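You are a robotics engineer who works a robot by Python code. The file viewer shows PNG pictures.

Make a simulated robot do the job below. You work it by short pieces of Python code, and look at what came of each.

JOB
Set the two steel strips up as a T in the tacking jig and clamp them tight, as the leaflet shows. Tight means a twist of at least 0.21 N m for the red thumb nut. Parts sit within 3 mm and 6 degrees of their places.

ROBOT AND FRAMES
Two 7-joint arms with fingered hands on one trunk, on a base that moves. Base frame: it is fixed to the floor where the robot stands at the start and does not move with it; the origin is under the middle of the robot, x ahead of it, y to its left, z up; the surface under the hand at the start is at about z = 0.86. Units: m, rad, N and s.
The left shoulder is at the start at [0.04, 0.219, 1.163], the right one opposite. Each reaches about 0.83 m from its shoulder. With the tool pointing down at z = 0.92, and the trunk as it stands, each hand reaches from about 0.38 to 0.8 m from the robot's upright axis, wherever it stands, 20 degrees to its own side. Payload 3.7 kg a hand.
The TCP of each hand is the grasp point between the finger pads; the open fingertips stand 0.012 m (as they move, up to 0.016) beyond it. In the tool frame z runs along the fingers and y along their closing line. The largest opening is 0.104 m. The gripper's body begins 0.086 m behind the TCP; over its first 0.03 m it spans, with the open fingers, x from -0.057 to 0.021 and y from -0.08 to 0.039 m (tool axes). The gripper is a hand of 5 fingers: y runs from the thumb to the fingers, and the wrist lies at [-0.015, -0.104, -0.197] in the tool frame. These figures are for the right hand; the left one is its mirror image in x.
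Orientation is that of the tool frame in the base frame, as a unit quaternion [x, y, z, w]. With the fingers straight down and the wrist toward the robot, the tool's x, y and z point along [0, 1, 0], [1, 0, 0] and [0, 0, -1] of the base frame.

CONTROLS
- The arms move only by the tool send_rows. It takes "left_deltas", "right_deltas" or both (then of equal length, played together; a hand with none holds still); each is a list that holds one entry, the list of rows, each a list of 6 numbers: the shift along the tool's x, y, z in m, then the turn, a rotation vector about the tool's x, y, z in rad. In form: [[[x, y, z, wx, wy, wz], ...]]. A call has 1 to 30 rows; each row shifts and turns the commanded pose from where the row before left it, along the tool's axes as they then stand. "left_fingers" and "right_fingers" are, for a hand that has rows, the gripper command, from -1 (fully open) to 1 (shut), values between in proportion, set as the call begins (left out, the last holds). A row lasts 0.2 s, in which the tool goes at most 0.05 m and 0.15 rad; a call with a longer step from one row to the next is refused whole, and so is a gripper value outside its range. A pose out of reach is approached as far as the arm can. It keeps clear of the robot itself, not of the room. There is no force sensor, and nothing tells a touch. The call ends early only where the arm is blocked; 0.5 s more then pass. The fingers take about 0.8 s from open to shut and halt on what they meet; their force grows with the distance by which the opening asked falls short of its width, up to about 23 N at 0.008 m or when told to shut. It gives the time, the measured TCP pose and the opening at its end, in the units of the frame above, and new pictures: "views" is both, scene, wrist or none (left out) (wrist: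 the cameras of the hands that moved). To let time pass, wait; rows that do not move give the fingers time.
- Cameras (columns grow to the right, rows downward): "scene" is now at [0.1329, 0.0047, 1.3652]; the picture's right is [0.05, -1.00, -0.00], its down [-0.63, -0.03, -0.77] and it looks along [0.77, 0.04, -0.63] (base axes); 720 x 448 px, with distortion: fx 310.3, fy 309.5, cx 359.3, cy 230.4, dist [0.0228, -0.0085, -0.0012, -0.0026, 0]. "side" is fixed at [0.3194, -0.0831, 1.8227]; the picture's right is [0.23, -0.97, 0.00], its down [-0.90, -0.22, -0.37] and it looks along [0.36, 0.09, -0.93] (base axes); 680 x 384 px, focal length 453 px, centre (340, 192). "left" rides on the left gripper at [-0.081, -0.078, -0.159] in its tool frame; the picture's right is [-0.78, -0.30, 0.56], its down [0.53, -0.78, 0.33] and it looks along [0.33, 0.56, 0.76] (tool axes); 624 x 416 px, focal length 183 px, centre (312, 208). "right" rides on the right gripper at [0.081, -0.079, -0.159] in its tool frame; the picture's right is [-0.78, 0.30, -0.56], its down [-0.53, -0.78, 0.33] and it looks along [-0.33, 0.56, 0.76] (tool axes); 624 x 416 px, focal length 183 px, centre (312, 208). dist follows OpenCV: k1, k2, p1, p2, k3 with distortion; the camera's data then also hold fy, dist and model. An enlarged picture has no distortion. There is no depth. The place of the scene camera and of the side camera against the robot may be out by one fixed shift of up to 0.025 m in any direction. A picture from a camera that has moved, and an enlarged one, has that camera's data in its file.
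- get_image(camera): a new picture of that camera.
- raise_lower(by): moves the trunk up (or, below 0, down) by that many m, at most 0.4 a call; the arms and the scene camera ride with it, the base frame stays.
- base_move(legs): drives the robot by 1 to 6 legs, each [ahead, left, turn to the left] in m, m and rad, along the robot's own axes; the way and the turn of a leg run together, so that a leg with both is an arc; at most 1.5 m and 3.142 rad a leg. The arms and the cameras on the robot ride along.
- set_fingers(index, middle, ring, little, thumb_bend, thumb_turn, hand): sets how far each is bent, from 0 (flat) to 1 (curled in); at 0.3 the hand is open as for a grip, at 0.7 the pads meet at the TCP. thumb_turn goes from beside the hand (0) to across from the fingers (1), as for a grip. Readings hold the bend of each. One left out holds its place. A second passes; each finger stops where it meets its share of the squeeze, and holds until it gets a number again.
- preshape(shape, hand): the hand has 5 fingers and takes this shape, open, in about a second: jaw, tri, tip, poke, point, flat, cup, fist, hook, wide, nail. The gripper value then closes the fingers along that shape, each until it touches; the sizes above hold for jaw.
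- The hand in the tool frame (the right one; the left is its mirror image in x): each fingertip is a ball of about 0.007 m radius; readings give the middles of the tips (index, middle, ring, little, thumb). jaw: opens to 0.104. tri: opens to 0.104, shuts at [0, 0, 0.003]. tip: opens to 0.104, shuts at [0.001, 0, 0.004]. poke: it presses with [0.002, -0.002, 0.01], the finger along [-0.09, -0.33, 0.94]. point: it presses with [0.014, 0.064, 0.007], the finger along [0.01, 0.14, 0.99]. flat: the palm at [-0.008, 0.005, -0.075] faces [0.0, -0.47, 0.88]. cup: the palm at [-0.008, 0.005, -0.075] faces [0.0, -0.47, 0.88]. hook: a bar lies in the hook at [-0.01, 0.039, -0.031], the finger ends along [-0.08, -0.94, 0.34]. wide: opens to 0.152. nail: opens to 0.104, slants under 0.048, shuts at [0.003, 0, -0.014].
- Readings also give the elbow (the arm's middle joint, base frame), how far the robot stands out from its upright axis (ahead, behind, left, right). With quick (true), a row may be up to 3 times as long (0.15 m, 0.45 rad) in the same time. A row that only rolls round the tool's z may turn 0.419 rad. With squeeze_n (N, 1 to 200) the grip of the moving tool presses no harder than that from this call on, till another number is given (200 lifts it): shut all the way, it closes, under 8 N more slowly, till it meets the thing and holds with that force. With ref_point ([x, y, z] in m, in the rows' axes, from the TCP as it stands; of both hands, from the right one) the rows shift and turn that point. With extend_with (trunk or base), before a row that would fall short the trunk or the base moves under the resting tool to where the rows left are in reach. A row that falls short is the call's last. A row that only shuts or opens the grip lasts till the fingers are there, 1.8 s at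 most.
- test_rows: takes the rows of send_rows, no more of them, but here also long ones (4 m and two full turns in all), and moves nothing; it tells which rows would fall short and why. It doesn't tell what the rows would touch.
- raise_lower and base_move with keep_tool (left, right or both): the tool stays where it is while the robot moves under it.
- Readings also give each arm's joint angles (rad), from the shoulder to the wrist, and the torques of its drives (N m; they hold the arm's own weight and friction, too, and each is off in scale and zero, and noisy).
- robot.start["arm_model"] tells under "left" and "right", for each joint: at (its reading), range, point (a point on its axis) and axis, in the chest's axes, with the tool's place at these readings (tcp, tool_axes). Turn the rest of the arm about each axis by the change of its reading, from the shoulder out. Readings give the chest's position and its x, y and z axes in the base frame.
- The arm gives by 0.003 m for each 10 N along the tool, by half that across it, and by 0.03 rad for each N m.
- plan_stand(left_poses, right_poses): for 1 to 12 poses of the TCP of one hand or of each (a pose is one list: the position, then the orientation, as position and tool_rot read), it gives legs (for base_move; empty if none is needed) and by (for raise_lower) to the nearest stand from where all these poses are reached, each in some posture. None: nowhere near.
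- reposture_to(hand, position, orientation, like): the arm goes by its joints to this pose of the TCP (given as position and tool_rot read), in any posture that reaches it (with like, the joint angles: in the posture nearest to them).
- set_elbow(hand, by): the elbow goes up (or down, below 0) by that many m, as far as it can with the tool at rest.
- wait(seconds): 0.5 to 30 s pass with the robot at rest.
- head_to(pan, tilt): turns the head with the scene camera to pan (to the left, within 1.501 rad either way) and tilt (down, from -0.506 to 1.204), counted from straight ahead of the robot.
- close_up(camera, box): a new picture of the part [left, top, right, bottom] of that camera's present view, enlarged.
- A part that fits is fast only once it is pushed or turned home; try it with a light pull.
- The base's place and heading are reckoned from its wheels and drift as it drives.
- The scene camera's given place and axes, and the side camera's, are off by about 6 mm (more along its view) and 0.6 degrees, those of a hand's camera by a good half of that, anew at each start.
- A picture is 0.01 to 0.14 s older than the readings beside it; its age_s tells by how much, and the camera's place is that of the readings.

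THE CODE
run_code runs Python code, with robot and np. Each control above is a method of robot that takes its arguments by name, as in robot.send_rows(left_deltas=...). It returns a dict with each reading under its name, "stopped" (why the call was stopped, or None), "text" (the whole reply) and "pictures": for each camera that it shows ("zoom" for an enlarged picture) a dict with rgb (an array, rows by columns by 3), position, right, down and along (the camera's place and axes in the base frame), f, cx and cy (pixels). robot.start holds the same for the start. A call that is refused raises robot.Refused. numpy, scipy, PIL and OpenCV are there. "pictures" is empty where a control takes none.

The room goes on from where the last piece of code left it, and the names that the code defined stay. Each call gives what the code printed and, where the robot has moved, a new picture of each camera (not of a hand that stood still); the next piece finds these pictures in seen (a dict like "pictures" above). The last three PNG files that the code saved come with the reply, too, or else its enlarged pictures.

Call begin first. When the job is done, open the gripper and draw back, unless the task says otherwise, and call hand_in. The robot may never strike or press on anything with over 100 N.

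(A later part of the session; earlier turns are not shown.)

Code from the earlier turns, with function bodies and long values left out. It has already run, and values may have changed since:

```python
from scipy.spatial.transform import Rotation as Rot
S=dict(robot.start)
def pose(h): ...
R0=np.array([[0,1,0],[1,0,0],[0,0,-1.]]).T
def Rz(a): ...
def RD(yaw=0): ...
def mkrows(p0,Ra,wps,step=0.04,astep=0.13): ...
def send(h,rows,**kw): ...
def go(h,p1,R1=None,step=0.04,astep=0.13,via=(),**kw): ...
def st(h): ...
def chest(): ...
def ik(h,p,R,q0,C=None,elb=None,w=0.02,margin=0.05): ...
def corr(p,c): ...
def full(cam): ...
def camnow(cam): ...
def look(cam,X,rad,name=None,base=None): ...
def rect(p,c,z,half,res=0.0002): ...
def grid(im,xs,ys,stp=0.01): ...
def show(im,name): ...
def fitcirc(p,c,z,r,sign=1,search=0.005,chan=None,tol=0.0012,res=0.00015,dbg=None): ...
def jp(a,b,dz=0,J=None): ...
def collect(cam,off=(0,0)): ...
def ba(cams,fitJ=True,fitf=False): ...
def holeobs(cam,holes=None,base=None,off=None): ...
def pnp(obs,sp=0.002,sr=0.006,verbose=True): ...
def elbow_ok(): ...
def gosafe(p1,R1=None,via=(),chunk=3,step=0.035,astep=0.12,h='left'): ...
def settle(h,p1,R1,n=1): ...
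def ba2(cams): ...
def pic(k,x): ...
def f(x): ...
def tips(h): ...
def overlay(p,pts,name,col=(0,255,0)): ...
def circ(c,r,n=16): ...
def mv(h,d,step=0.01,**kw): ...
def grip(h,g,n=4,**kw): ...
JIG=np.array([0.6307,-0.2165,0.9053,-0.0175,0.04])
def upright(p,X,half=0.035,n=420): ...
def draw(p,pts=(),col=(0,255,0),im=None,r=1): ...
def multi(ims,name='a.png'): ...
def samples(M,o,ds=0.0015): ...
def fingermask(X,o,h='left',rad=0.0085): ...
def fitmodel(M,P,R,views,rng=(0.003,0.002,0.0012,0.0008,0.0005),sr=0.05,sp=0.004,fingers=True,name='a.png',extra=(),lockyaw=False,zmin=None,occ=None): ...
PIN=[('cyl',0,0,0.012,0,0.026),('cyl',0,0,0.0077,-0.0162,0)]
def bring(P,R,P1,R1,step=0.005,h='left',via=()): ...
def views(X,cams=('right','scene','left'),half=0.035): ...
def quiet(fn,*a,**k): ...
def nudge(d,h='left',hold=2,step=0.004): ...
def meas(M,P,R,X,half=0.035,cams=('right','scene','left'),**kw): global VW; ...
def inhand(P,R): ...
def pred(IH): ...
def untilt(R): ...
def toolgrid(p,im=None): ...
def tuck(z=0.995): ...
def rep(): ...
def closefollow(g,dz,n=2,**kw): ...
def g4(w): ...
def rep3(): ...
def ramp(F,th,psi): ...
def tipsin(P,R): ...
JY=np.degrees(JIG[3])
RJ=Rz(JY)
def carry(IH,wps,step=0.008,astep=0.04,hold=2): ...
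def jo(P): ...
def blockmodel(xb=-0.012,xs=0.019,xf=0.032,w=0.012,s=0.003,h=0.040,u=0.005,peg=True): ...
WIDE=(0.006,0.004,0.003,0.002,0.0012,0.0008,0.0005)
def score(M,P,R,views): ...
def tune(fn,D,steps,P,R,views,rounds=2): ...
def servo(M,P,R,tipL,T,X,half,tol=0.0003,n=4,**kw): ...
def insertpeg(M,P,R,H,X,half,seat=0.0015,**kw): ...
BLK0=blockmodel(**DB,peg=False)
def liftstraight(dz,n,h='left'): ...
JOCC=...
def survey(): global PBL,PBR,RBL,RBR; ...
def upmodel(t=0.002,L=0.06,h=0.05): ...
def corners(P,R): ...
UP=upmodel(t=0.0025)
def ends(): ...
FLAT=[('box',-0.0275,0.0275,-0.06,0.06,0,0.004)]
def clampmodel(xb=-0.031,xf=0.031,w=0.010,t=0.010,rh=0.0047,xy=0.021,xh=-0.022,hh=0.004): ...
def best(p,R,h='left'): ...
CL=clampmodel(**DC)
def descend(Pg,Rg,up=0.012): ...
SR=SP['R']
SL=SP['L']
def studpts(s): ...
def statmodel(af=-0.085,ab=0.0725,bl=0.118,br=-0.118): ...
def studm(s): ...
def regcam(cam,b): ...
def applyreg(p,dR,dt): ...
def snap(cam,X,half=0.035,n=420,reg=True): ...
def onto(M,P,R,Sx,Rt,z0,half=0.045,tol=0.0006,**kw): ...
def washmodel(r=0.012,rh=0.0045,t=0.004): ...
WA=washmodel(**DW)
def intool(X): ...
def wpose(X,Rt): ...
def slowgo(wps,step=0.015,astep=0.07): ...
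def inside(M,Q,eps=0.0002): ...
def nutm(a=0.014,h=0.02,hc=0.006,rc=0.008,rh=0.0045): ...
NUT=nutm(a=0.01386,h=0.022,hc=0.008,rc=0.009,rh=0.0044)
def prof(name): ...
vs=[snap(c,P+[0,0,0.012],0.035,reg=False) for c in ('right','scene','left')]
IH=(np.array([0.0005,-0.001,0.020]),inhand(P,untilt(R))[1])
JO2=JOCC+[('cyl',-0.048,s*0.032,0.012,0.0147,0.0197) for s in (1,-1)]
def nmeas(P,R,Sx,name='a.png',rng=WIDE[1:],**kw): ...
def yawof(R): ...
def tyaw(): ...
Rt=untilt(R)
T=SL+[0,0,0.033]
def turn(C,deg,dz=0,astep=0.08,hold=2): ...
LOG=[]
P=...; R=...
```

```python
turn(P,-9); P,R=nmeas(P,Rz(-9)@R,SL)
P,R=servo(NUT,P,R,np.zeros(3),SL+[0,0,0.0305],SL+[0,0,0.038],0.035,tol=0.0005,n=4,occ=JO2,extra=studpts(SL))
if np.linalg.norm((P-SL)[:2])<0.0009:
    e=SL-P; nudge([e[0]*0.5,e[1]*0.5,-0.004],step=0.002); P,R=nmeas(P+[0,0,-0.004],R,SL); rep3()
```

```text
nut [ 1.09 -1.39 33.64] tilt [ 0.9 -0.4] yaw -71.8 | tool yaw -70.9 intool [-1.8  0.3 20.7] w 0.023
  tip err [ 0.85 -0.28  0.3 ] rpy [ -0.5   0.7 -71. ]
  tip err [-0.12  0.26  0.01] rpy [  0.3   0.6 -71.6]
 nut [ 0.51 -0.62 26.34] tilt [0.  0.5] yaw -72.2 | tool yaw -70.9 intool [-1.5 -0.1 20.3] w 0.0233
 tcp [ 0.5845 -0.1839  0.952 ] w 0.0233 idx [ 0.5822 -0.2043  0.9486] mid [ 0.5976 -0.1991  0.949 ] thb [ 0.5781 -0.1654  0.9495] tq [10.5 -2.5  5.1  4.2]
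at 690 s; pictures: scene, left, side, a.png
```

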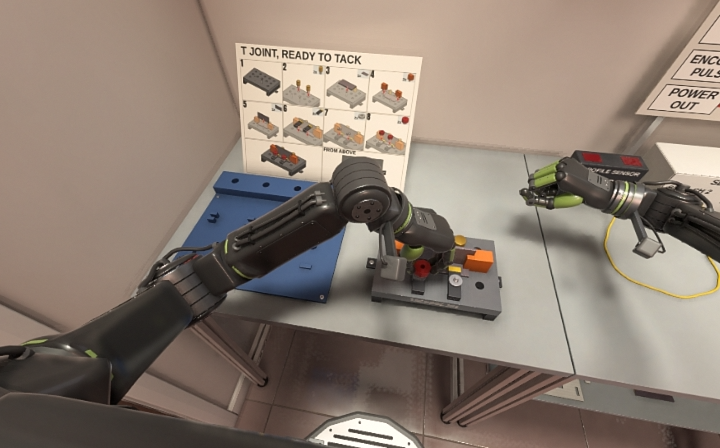

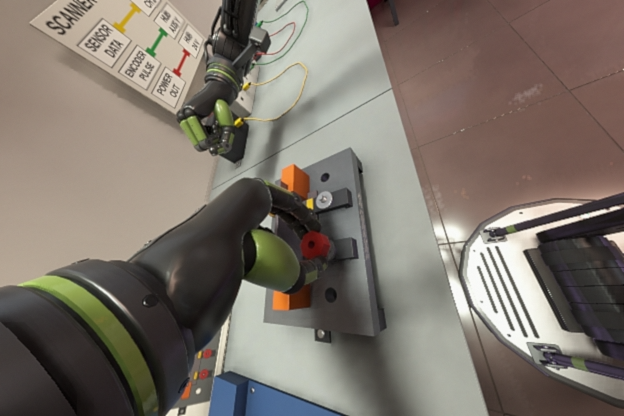

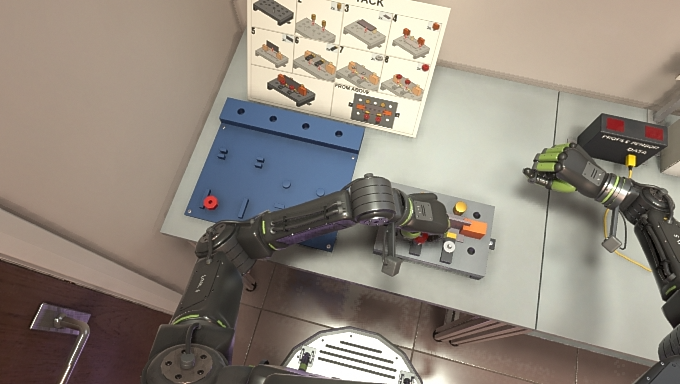

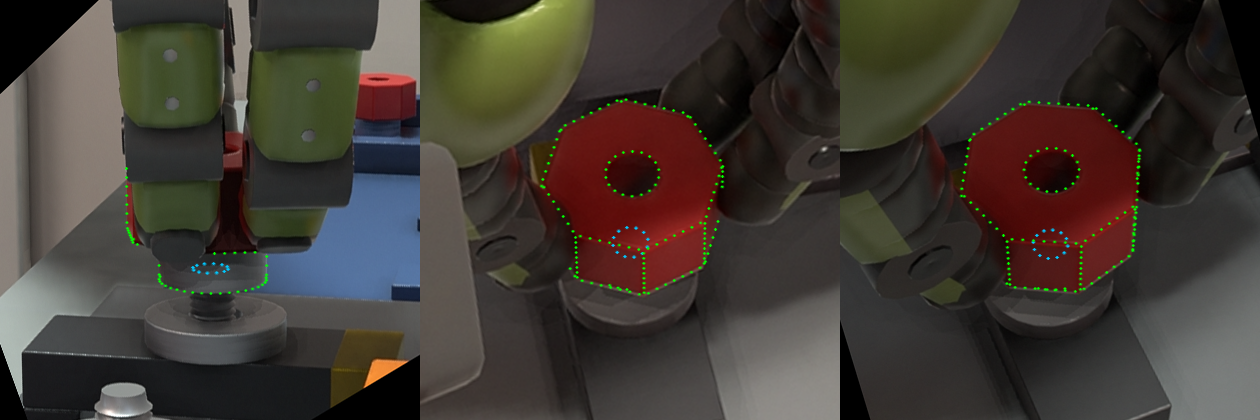

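```python
for i in range(2):
    nudge([0,0.0002*(i==0),-0.0013],step=0.002); P,R=nmeas(P+[0,0,-0.001],R,SL,rng=WIDE[3:]); print(pose('left')[0],np.round(S['left_joint torques'],2))
```

```text
nut [ 0.28 -0.26 24.6 ] tilt [0.2 0.7] yaw -72.8 | tool yaw -71.4 intool [-1.8  1.  20.8] w 0.0225
[ 0.5843 -0.1824  0.9507] [10.14 -2.58  4.71  4.09  0.47  0.78  0.09]
 nut [ 0.22 -0.26 24.67] tilt [0.1 0.7] yaw -72.9 | tool yaw -71.4 intool [-1.9  0.9 20.5] w 0.0222
[ 0.5843 -0.1825  0.9505] [ 9.81 -2.49  4.25  3.48  0.4   0.55  0.09]
at 692 s; pictures: scene, side, a.png
```

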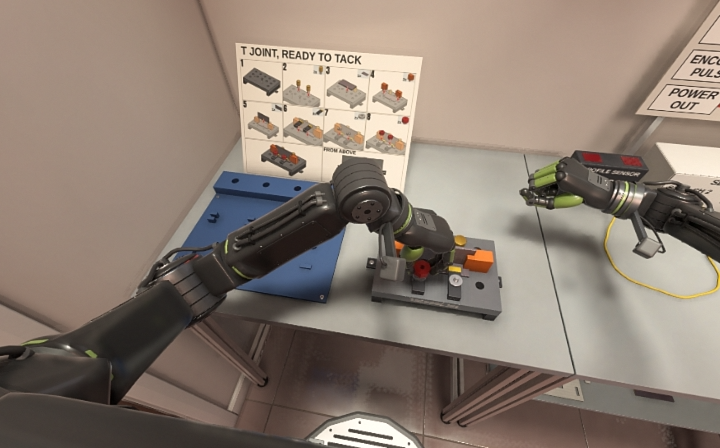

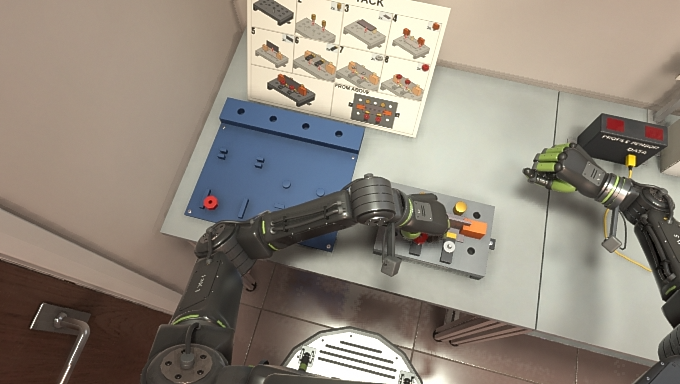

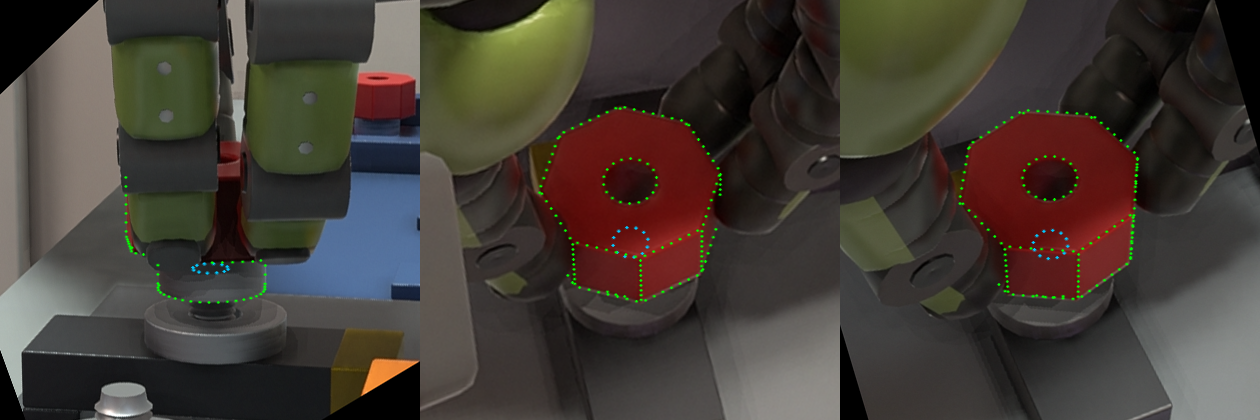

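```python
CA=SL+[0.0002,-0.0002,0.03]
for d in (-22.5,-22.5):
    r=turn(CA,d,dz=-0.0002,astep=0.06); P,R=nmeas(P,Rz(d)@R,SL,rng=WIDE[3:]); print(r['stopped'],pose('left')[0],np.round(S['left_joint torques'],2))
```

```text
nut [ 0.3   0.01 24.69] tilt [-0.3  0. ] yaw -90.6 | tool yaw -93.6 intool [-1.7  1.2 20.4] w 0.0221
None [ 0.5848 -0.1823  0.9504] [ 9.76 -2.13  4.57  3.72  0.43  0.46  0.08]
 nut [ 0.29  0.26 24.65] tilt [-0.1 -0.8] yaw -111.9 | tool yaw -116.1 intool [-1.7  1.6 20. ] w 0.0225
None [ 0.5853 -0.1823  0.95  ] [11.66 -2.74  4.46  3.03  0.59  0.36  0.01]
at 696 s; pictures: scene, left, side, a.png
```

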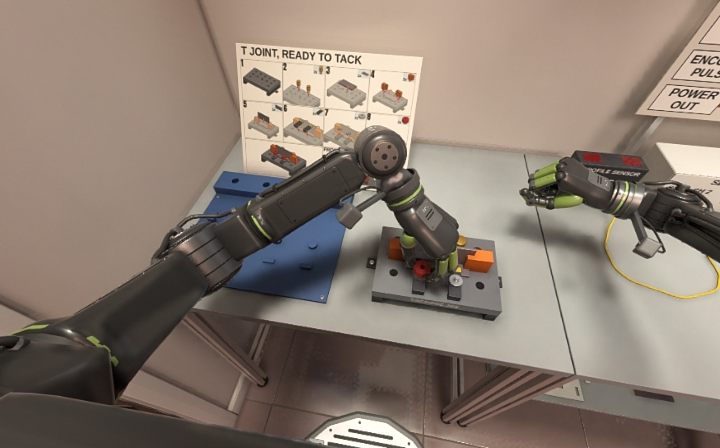

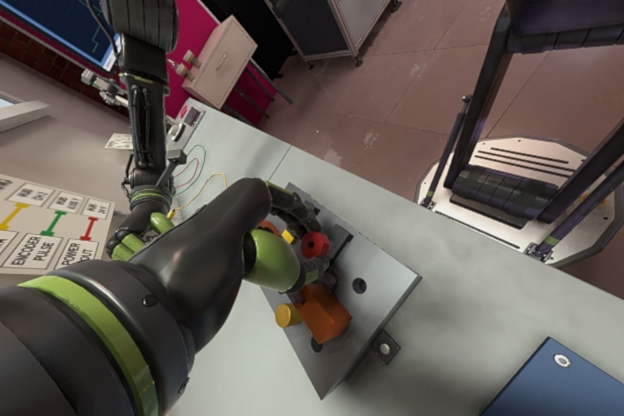

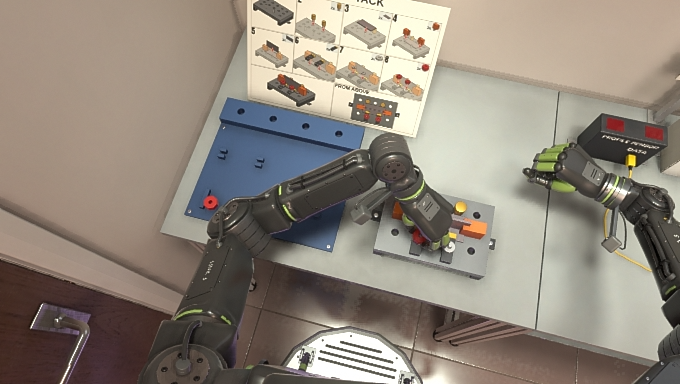

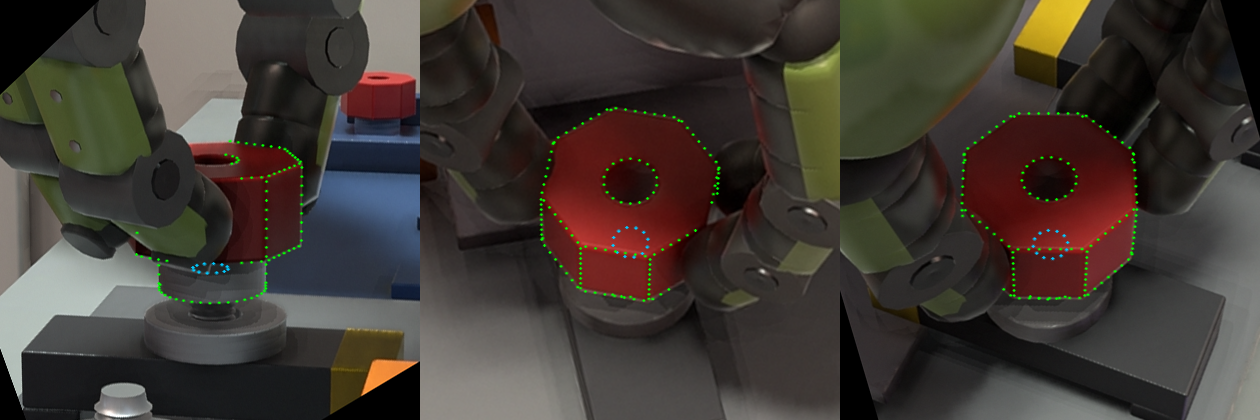

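```python
grip('left',g4(0.036),4); rep3(); P,R=nmeas(P,R,SL,rng=WIDE[3:])
NT=np.array([-0.0015,0.001,0.0200])
def gpose(Sx,zn,yaw):
    Rt=RD(yaw); return Sx+[0.0002,-0.0001,zn]-Rt@NT,Rt
def backto(Sx,zn,yaw,astep=0.1):
    y0=tyaw(); n=max(1,int(np.ceil(abs(np.radians(yaw-y0))/astep))); p,Rt=pose('left')
    wps=[gpose(Sx,zn,y0+(yaw-y0)*i/n) for i in range(1,n+1)]
    r=send('left',mkrows(p,Rt,wps,1,1)+[[0.]*6]*2)
    e=wps[-1][0]-pose('left')[0]
    if np.linalg.norm(e)>0.0013: nudge(e*0.7)
    return r
backto(SL,0.0246,-68); print((gpose(SL,0.0246,-68)[0]-pose('left')[0])*1000); P,R=nmeas(P,R,SL,rng=WIDE[3:])
V=[snap(c,SL+[0.01,0,0.045],0.06,n=520,reg=False) for c in ('right','scene','left')]
show(np.hstack([v['rgb'] for v in V]),'b.png')
```

```text
tcp [ 0.5854 -0.1837  0.949 ] w 0.0356 idx [ 0.5664 -0.2017  0.945 ] mid [ 0.5823 -0.2104  0.9448] thb [ 0.5974 -0.1605  0.9457] tq [12.2 -1.9  5.5  3.7]
 nut [ 0.28 -0.17 24.61] tilt [0.1 0.7] yaw -112.4 | tool yaw -116.1 intool [-2.2  0.9 19. ] w 0.0356
[ 1.4835  1.1259 -0.3   ]
 nut [ 0.3  -0.37 24.37] tilt [0.3 1.2] yaw -113.1 | tool yaw -68.2 intool [ 0.4  0.7 20.5] w 0.0351
at 701 s; pictures: scene, left, side, a.png, b.png
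```

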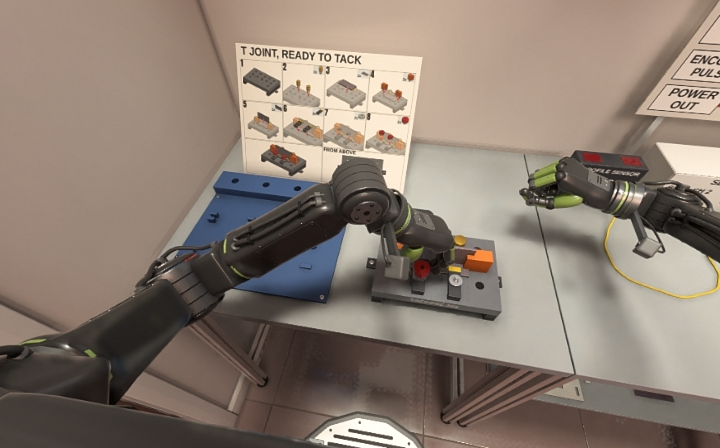

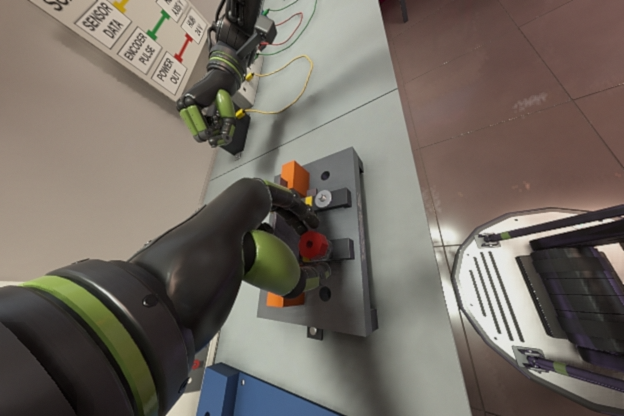

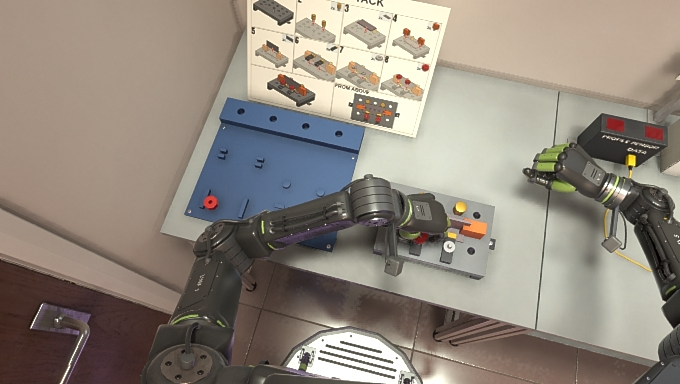

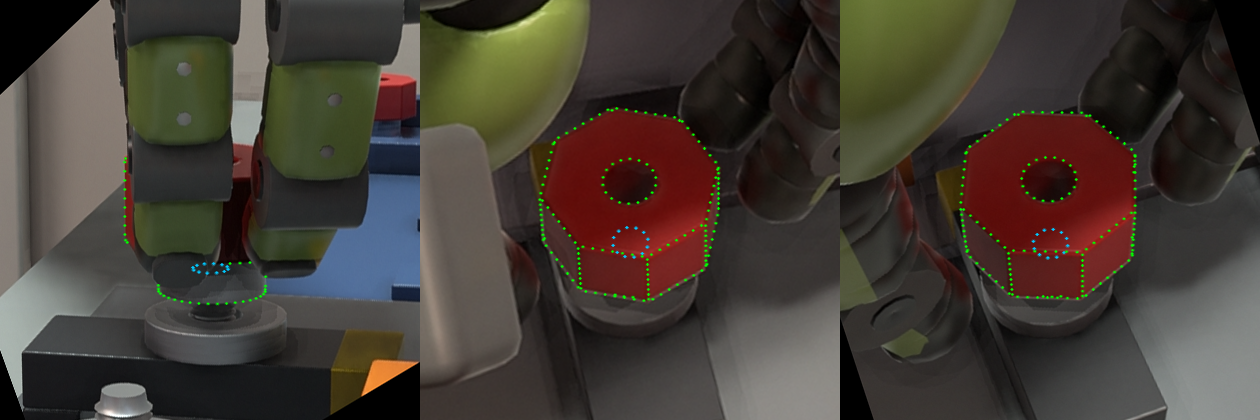

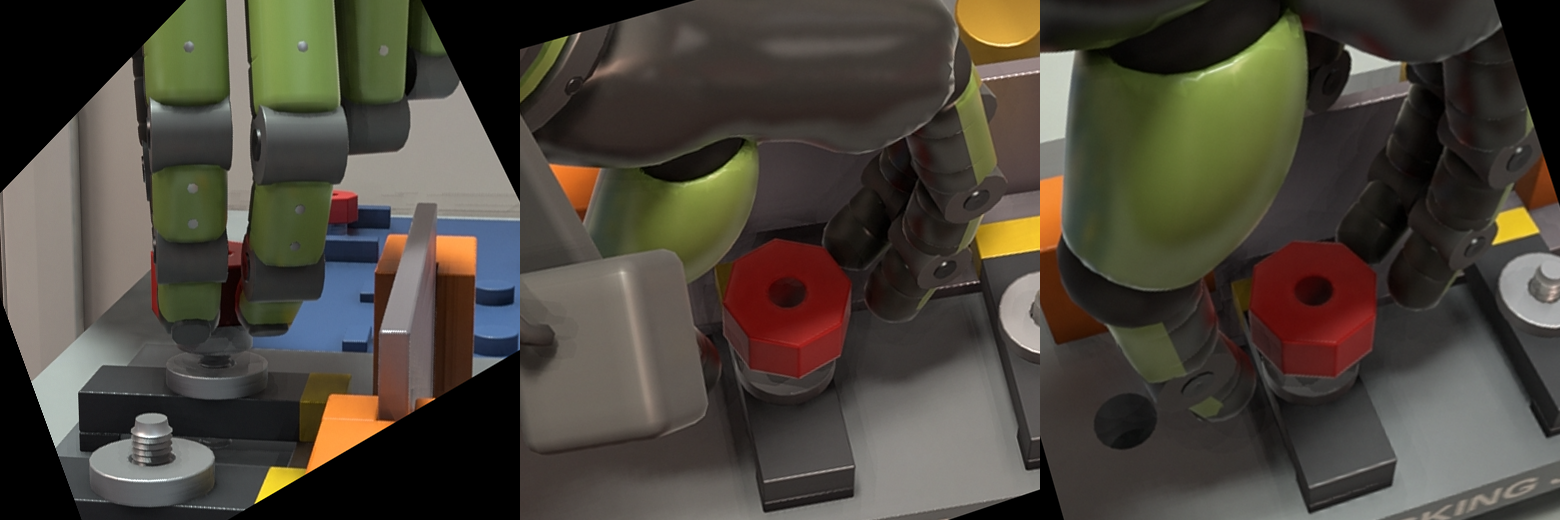

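```python
def stroke(Sx,P,R,deg=-52,sq=10,press=0.0006,name='a.png'):
    """hand is open at the start yaw: shut, turn, open, measure, go back"""
    C=Sx+[0.0002,-0.0002,0.03]
    grip('left',g4(0.030),2,squeeze_n=6); grip('left',g4(0.019),3,squeeze_n=sq)
    r=turn(C,deg,dz=-press,astep=0.08); tq=np.round(S['left_joint torques'],2); w=S['left_grip_width']; y1=tyaw()
    if r['stopped']: print('STOP',r['stopped'])
    grip('left',g4(0.036),4)
    y0=yawof(R); P,R=nmeas(P,Rz(deg+6)@R,Sx,rng=WIDE[2:],name=name)
    d=(yawof(R)-y0+180)%360-180; print('    turned %.1f'%d,'w',w,'tq',tq,'elb',S['left_elbow'])
    return P,R,d,r
def startyaw(R,lo=-83,hi=-57):
    y=yawof(R); c=[y+45*k for k in range(-12,12)]; y=min(c,key=lambda v:abs(v+67)); return float(np.clip(y,lo,hi))
TOT=-39.5
for i in range(4):
    if i: backto(SL,(P-SL)[2],startyaw(R))
    y=tyaw(); P,R,d,r=stroke(SL,P,R,deg=max(-118-y,-60)); TOT+=d; print('TOT',TOT)
    if r['stopped']: break
```

```text
nut [ 0.33 -0.18 24.4 ] tilt [0.2 0.6] yaw -158.9 | tool yaw -117.7 intool [ 1.9  1.7 18.6] w 0.0359
    turned -45.7 w 0.0239 tq [12.21 -3.02  5.25  3.7   0.7   0.47  0.1 ] elb [0.4895, 0.1344, 1.0552]
TOT -85.23896865041118
 nut [ 0.25 -0.03 24.32] tilt [-0.3  0.3] yaw 154.4 | tool yaw -117.9 intool [-3.6  2.  17.9] w 0.0372
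    turned -46.8 w 0.0228 tq [12.13 -2.1   5.42  2.8   0.01  0.62 -0.05] elb [0.4886, 0.1327, 1.0562]
TOT -131.99473332683013
 nut [ 0.36 -0.02 24.1 ] tilt [-0.   0.4] yaw 109.5 | tool yaw -117.8 intool [-2.3 -0.2 19.5] w 0.038
    turned -44.9 w 0.023 tq [11.15 -2.47  5.31  3.77  0.86  0.52  0.11] elb [0.4918, 0.1388, 1.0573]
TOT -176.90684631876294
 nut [ 0.31  0.05 23.98] tilt [-0.   0.2] yaw 64.9 | tool yaw -118.0 intool [-1.6  1.7 19.8] w 0.036
    turned -44.6 w 0.0249 tq [11.8  -2.53  5.59  3.93  0.89  0.62  0.09] elb [0.4916, 0.1362, 1.0622]
TOT -221.47150839647063
at 739 s; pictures: scene, left, side, a.png
```

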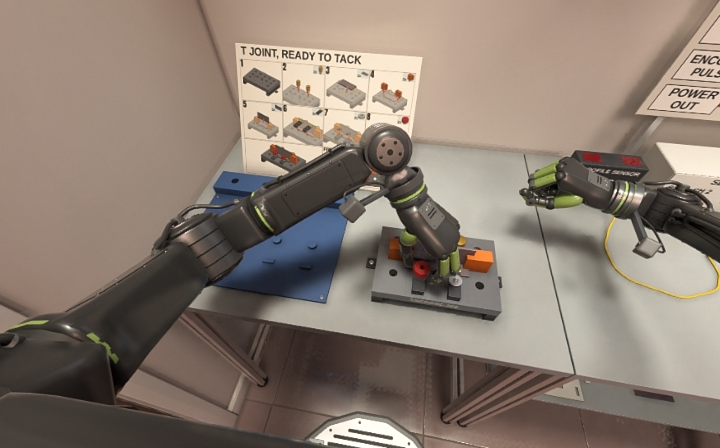

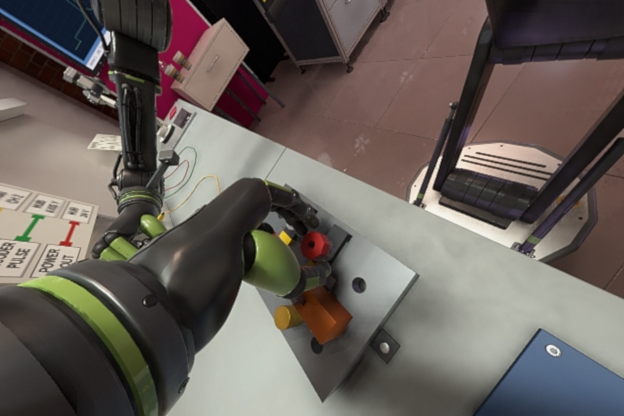

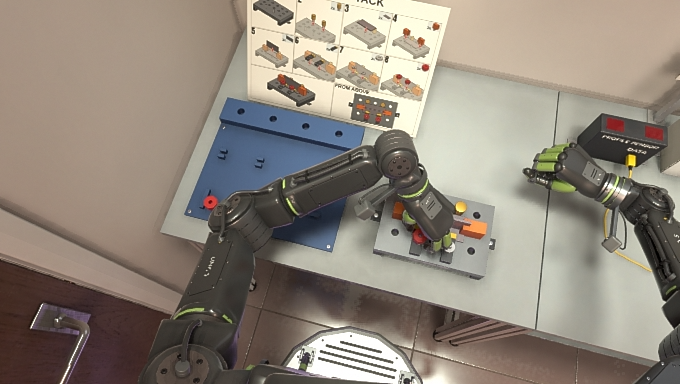

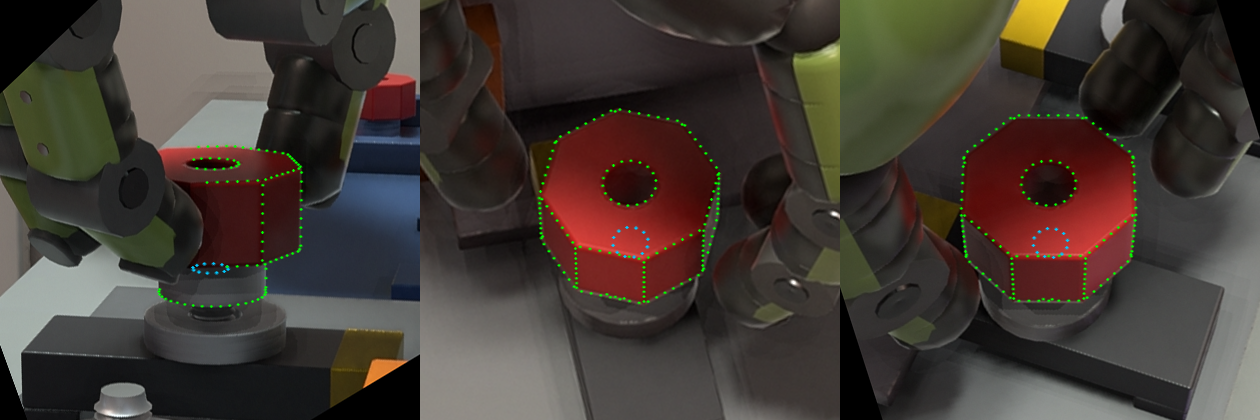

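```python
import time
def rundown(Sx,P,R,n,zstop=0.0202,yend=-118,**kw):
    global TOT
    for i in range(n):
        backto(Sx,(P-Sx)[2],startyaw(R,**kw))
        y=tyaw(); P,R,d,r=stroke(Sx,P,R,deg=max(yend-y,-60)); TOT+=d
        if r['stopped'] or d>-30 or (P-Sx)[2]<zstop or np.linalg.norm((P-Sx)[:2])>0.0015 or R[2,2]<0.998: break
        if S['left_elbow'][2]>1.075: tuck(1.05)
    print('TOT',TOT); return P,R
t0=time.time(); P,R=rundown(SL,P,R,12); print(time.time()-t0)
```

```text
nut [ 0.32 -0.05 23.82] tilt [0.1 0.6] yaw 19.4 | tool yaw -117.9 intool [-0.3  0.  18.8] w 0.0366
    turned -45.5 w 0.024 tq [11.54 -2.91  4.94  3.02  0.68  0.39 -0.02] elb [0.4937, 0.1392, 1.0637]
 nut [ 0.28 -0.01 23.71] tilt [0.  0.4] yaw -26.0 | tool yaw -118.0 intool [-2.1  1.5 20.8] w 0.0371
    turned -45.4 w 0.0231 tq [11.53 -1.93  5.55  3.71  0.71  0.58  0.08] elb [0.4941, 0.1412, 1.0647]
 nut [ 0.24 -0.14 23.51] tilt [0.2 0.6] yaw -68.7 | tool yaw -117.9 intool [-0.3  1.  19.5] w 0.0366
    turned -42.7 w 0.0228 tq [12.32 -2.3   5.64  3.69  0.64  0.58  0.06] elb [0.4929, 0.1465, 1.0634]
 nut [ 0.23 -0.08 23.34] tilt [-0.   0.4] yaw -119.6 | tool yaw -118.4 intool [-3.2  0.6 17.9] w 0.0368
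    turned -50.9 w 0.0228 tq [11.24 -3.26  4.56  3.39  1.02  0.2   0.1 ] elb [0.4958, 0.1419, 1.0671]
 nut [ 0.33 -0.07 23.22] tilt [0.1 0.6] yaw -156.8 | tool yaw -117.8 intool [ 0.3  1.7 20.4] w 0.0368
    turned -37.2 w 0.0251 tq [12.26 -2.69  5.78  3.66  0.72  0.41  0.1 ] elb [0.494, 0.1437, 1.0696]
 nut [ 0.29 -0.16 23.05] tilt [0.2 0.7] yaw 156.3 | tool yaw -118.0 intool [-1.7 -1.9 17.8] w 0.0348
    turned -46.9 w 0.0221 tq [11.97 -3.13  5.98  3.72  0.87  1.01  0.  ] elb [0.496, 0.1405, 1.0669]
 nut [ 0.22 -0.14 22.87] tilt [0.1 0.6] yaw 109.8 | tool yaw -117.8 intool [-3.5  1.2 18.1] w 0.0375
    turned -46.5 w 0.0233 tq [11.57 -2.16  4.96  2.17  0.17  0.57 -0.1 ] elb [0.4991, 0.1498, 1.0736]
 nut [ 0.3  -0.06 22.72] tilt [0.  0.5] yaw 63.5 | tool yaw -118.0 intool [-3.  -0.3 18.9] w 0.0354
    turned -46.4 w 0.0233 tq [12.86 -3.92  6.2   3.32  0.76  1.16 -0.02] elb [0.498, 0.1462, 1.0732]
 nut [ 0.29 -0.08 22.53] tilt [0.2 0.5] yaw 20.7 | tool yaw -118.0 intool [-0.9  2.2 18.5] w 0.0367
    turned -42.8 w 0.0238 tq [12.31 -1.83  6.21  2.9   0.43  0.52  0.01] elb [0.4973, 0.1491, 1.0779]
 nut [ 0.3  -0.06 22.4 ] tilt [0.2 0.5] yaw -26.2 | tool yaw -117.9 intool [-2.7  1.7 19.1] w 0.0365
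    turned -46.8 w 0.0235 tq [11.32 -2.72  5.22  4.11  0.85  0.65  0.09] elb [0.4853, 0.1298, 1.0515]
 nut [ 0.33 -0.08 22.27] tilt [0.2 0.5] yaw -67.9 | tool yaw -117.7 intool [-1.2  2.2 18.7] w 0.0371
    turned -41.8 w 0.0235 tq [13.02 -2.36  5.97  2.99  0.3   0.57 -0.06] elb [0.4876, 0.135, 1.0529]
 nut [ 0.25 -0.07 22.08] tilt [0.3 0.5] yaw -118.6 | tool yaw -118.0 intool [-2.4  0.3 18.9] w 0.0376
    turned -50.7 w 0.024 tq [12.15 -3.37  5.26  3.64  1.07  0.32  0.01] elb [0.4873, 0.1356, 1.0543]
TOT -764.9665763884475
187.43807435035706
at 860 s; pictures: scene, left, side, a.png
```

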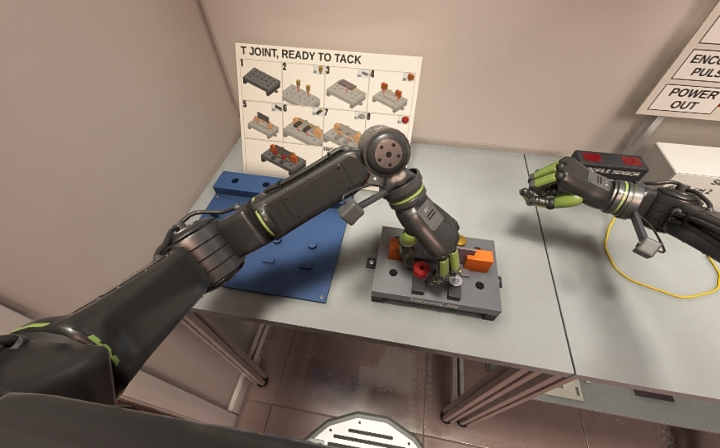

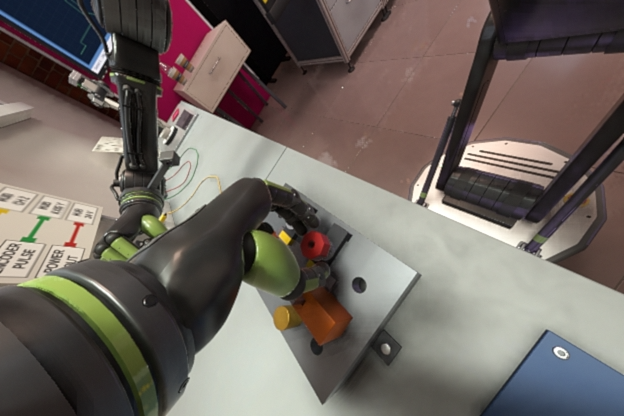

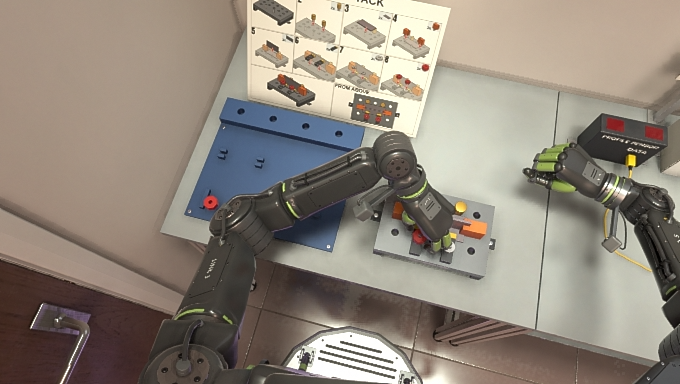

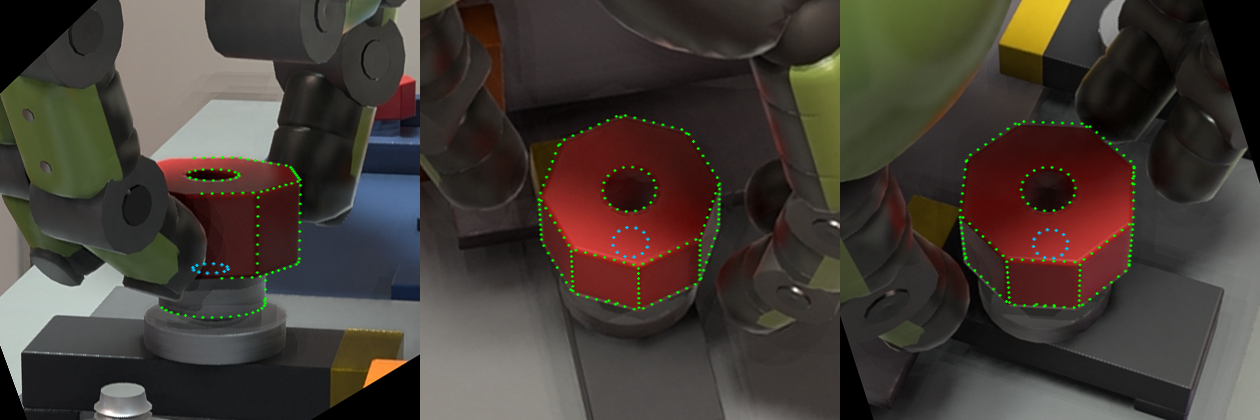

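```python
P,R=rundown(SL,P,R,12,zstop=0.02025)
```

```text
nut [ 0.29 -0.06 21.91] tilt [0.1 0.5] yaw -162.6 | tool yaw -117.8 intool [-1.3  0.7 19.7] w 0.0385
    turned -44.1 w 0.0236 tq [11.73 -2.58  5.39  3.96  0.87  0.54  0.11] elb [0.4891, 0.1375, 1.0573]
 nut [ 0.32 -0.15 21.8 ] tilt [0.1 0.6] yaw 155.0 | tool yaw -117.8 intool [-1.   0.9 17.7] w 0.0364
    turned -42.3 w 0.0248 tq [11.35 -2.23  5.38  3.74  0.75  0.43  0.08] elb [0.4892, 0.1383, 1.0585]
 nut [ 0.25 -0.09 21.63] tilt [0.4 0.7] yaw 112.0 | tool yaw -118.0 intool [-0.5  0.5 19.4] w 0.037
    turned -43.0 w 0.0232 tq [11.68 -2.74  4.79  2.97  0.63  0.46 -0.04] elb [0.4904, 0.1373, 1.0595]
 nut [ 0.27 -0.16 21.46] tilt [0.3 0.6] yaw 63.8 | tool yaw -118.4 intool [-2.9 -0.8 19.8] w 0.0344
    turned -48.2 w 0.0224 tq [12.27 -4.06  5.37  3.73  0.98  0.91  0.01] elb [0.493, 0.1385, 1.0626]
 nut [ 0.24 -0.02 21.39] tilt [0.  0.4] yaw 19.9 | tool yaw -117.9 intool [-1.8  2.5 19.4] w 0.0364
    turned -43.9 w 0.0222 tq [13.35 -1.32  6.09  2.7   0.27  0.12 -0.07] elb [0.4935, 0.1432, 1.0623]
 nut [ 0.17 -0.04 21.18] tilt [0.5 0.7] yaw -26.7 | tool yaw -118.0 intool [-0.5  0.1 19.1] w 0.0371
    turned -46.6 w 0.024 tq [11.77 -2.12  5.2   3.76  0.81  0.35  0.1 ] elb [0.4913, 0.1413, 1.0619]
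 nut [ 0.27 -0.06 21.05] tilt [0.3 0.5] yaw -73.7 | tool yaw -117.9 intool [ 0.3  3.3 18.8] w 0.0356
    turned -47.0 w 0.0223 tq [11.46 -0.98  4.83  3.43  1.02 -0.76  0.15] elb [0.4924, 0.146, 1.064]
 nut [ 0.24 -0.08 20.87] tilt [0.4 0.6] yaw -118.5 | tool yaw -118.0 intool [-1.5 -0.7 20.8] w 0.0357
    turned -44.7 w 0.0239 tq [12.1  -3.25  5.3   3.63  0.92  0.41  0.12] elb [0.4944, 0.1424, 1.0684]
 nut [ 0.27 -0.11 20.73] tilt [0.3 0.6] yaw -159.9 | tool yaw -118.4 intool [-1.3  0.2 19.2] w 0.0352
    turned -41.4 w 0.0233 tq [12.55 -2.87  5.85  3.71  0.67  0.55  0.07] elb [0.4951, 0.1449, 1.0647]
 nut [ 0.15 -0.09 20.54] tilt [0.3 0.5] yaw 154.1 | tool yaw -117.7 intool [ 0.   1.6 20.6] w 0.0365
    turned -46.0 w 0.0231 tq [12.42 -3.06  5.95  4.47  1.6   0.22  0.2 ] elb [0.4975, 0.1431, 1.0701]
 nut [ 0.09 -0.05 20.45] tilt [0.5 0.5] yaw 107.8 | tool yaw -118.1 intool [-3.   1.8 19.1] w 0.0371
    turned -46.3 w 0.0259 tq [13.75 -3.3   6.68  3.39  0.64  1.16 -0.02] elb [0.4986, 0.1446, 1.073]
 nut [ 0.22 -0.09 20.23] tilt [0.5 0.7] yaw 66.2 | tool yaw -118.2 intool [-3.4  0.3 17.5] w 0.0359
    turned -41.7 w 0.0239 tq [11.35 -3.55  5.44  2.98  0.76  0.98 -0.06] elb [0.4961, 0.1457, 1.0739]
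TOT -1300.2046454776887
at 978 s; pictures: scene, left, side, a.png
```

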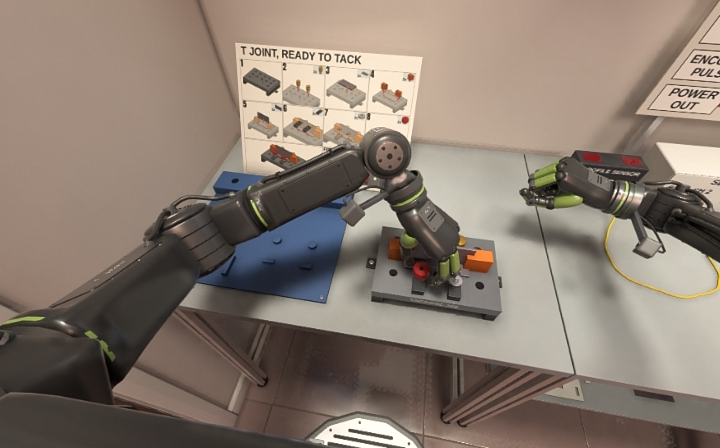

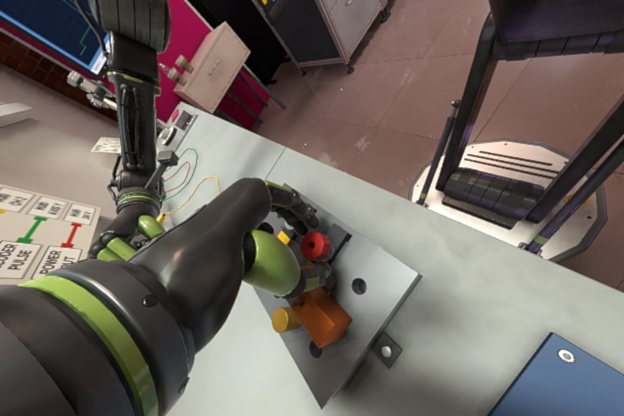

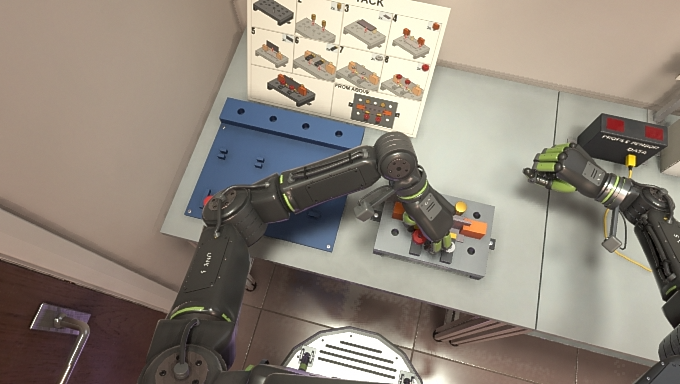

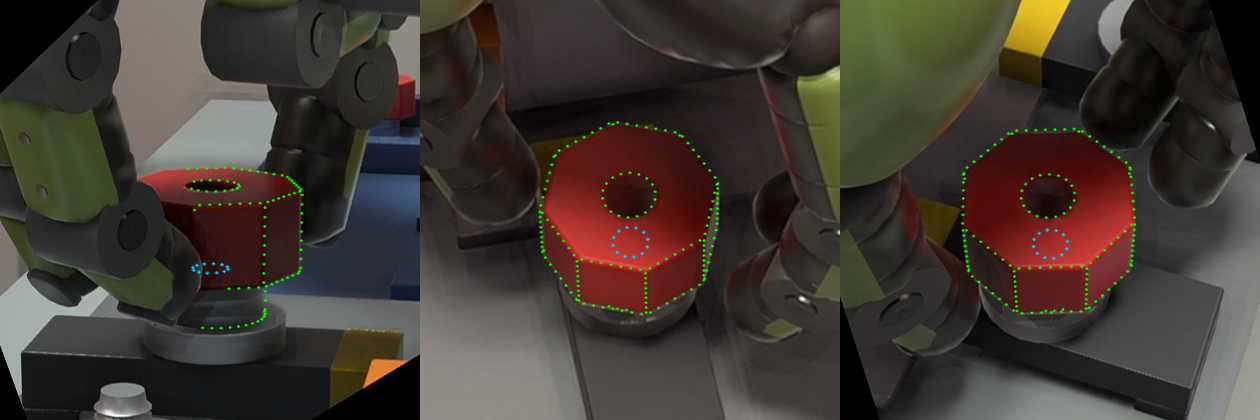

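```python
PNL,RNL=P.copy(),R.copy()
nudge([0,0,0.03],step=0.008,hold=0); go('left',pose('left')[0]+[-0.02,0,0.04],step=0.025)
tuck(1.0); ok=gosafe([0.57,-0.03,1.02],RD(-60)); print(ok,S['left_elbow']); tuck(0.97)
print(FLAT,PIN,BLK0)
def fullsurvey(nuts=()):
    global SV
    cams=('right','scene','side','left')
    SV=[quiet(snap,c,jp(-0.02,0,0.02),0.115,1150) for c in cams]
    out={}
    OCC=JO2+[('cyl',-0.048,s*0.032,0.015,0.0277,0.0417) for s in nuts]
    def f(name,M,P0,R0_,occ=None,**kw):
        Pm,Rm=quiet(fitmodel,M,P0,R0_,SV,fingers=False,name=None,occ=occ,zmin=JIG[2]-0.0005,**kw); out[name]=(M,Pm,Rm)
        print('%-10s'%name,jo(Pm),'rot vs place',Rot.from_matrix(Rm@R0_.T).as_euler('xyz',degrees=True).round(1))
    f('flat',FLAT,jp(0,0,0),RJ,OCC)
    f('upright',UP,jp(0,0,0.005),RJ,OCC)
    f('blockL',BLK0,jp(0,0.08),Rz(-90+JY),OCC); f('blockR',BLK0,jp(0,-0.08),Rz(90+JY),OCC)
    f('clampL',CL,SL+[0,0,0.0047],RJ,OCC); f('clampR',CL,SR+[0,0,0.0047],RJ,OCC)
    f('washL',WA,SL+[0,0,0.0147],RJ,OCC,lockyaw=True); f('washR',WA,SR+[0,0,0.0147],RJ,OCC,lockyaw=True)
    for k,v in enumerate(SV[:3]):
        im=draw(v)
        for M,Pm,Rm in out.values():
            Q,T=samples(M,Rm.T@(v['position']-Pm),0.003); im=draw(v,Q@Rm.T+Pm,(0,255,0),im,1)
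        show(im[200:950],'abc'[k]+'.png')
    return out
OUT=fullsurvey(nuts=(1,))
```

```text
True [0.4018, 0.2529, 1.0239]
[('box', -0.0275, 0.0275, -0.06, 0.06, 0, 0.004)] [('cyl', 0, 0, 0.012, 0, 0.026), ('cyl', 0, 0, 0.0077, -0.0162, 0)] [('box', -0.013, 0.0195, -0.012, 0.012, 0, 0.04, 0), ('box', 0.0185, 0.032, 0.003, 0.012, 0.0055, 0.04, 0), ('box', 0.0185, 0.032, -0.012, -0.003, 0.0055, 0.04, 0), ('seg', (-0.013, -0.012, 0.04), (0.032, -0.012, 0.04)), ('seg', (0.032, -0.012, 0.04), (0.032, -0.003, 0.04)), ('seg', (0.032, -0.003, 0.04), (0.0195, -0.003, 0.04)), ('seg', (0.0195, -0.003, 0.04), (0.0195, 0.003, 0.04)), ('seg', (0.0195, 0.003, 0.04), (0.032, 0.003, 0.04)), ('seg', (0.032, 0.003, 0.04), (0.032, 0.012, 0.04)), ('seg', (0.032, 0.012, 0.04), (-0.013, 0.012, 0.04)), ('seg', (-0.013, 0.012, 0.04), (-0.013, -0.012, 0.04)), ('seg', (-0.013, -0.012, 0), (-0.013, -0.012, 0.04)), ('seg', (-0.013, -0.012, 0), (0.0195, -0.012, 0)), ('seg', (0.0195, -0.012, 0), (0.0195, -0.012, 0.0055)), ('seg', (0.0195, -0.012, 0.0055), (0.032, -0.012, 0.0055)), ('seg', (0.032, -0.012, 0.0055), (0.032, -0.012, 0.04)), ('seg', (-0.013, 0.012, 0), (-0.013, 0.012, 0.04)), ('seg', (-0.013, 0.012, 0), (0.0195, 0.012, 0)), ('seg', (0.0195, 0.012, 0), (0.0195, 0.012, 0.0055)), ('seg', (0.0195, 0.012, 0.0055), (0.032, 0.012, 0.0055)), ('seg', (0.032, 0.012, 0.0055), (0.032, 0.012, 0.04)), ('seg', (0.032, -0.003, 0.0055), (0.032, -0.003, 0.04)), ('seg', (0.032, -0.003, 0.0055), (0.032, np.float64(-0.012), 0.0055)), ('seg', (0.0195, -0.003, 0.0055), (0.0195, -0.003, 0.04)), ('seg', (0.032, 0.003, 0.0055), (0.032, 0.003, 0.04)), ('seg', (0.032, 0.003, 0.0055), (0.032, np.float64(0.012), 0.0055)), ('seg', (0.0195, 0.003, 0.0055), (0.0195, 0.003, 0.04)), ('seg', (-0.013, -0.012, 0), (-0.013,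 0.012, 0))]
flat       [ 0.28 -0.5   0.73] rot vs place [ 0.3 -0.2  0.2]
upright    [ 0.31 -0.37  4.85] rot vs place [ 0.  -0.7 -0.1]
blockL     [ 0.29 80.48  0.07] rot vs place [-0.4 -0.4 -0.1]
blockR     [  0.73 -80.9    0.1 ] rot vs place [-0.9 -1.   0.2]
clampL     [-47.42  32.78   4.74] rot vs place [ 0.5 -0.2  0.8]
clampR     [-47.81 -31.47   4.98] rot vs place [-0.3 -0.6 -0.2]
washL      [-47.4   32.27  14.9 ] rot vs place [ 0.4 -1.1 -0. ]
washR      [-48.06 -31.7   15.01] rot vs place [0.8 0.  0. ]
at 987 s; pictures: scene, left, side, a.png, b.png, c.png
```

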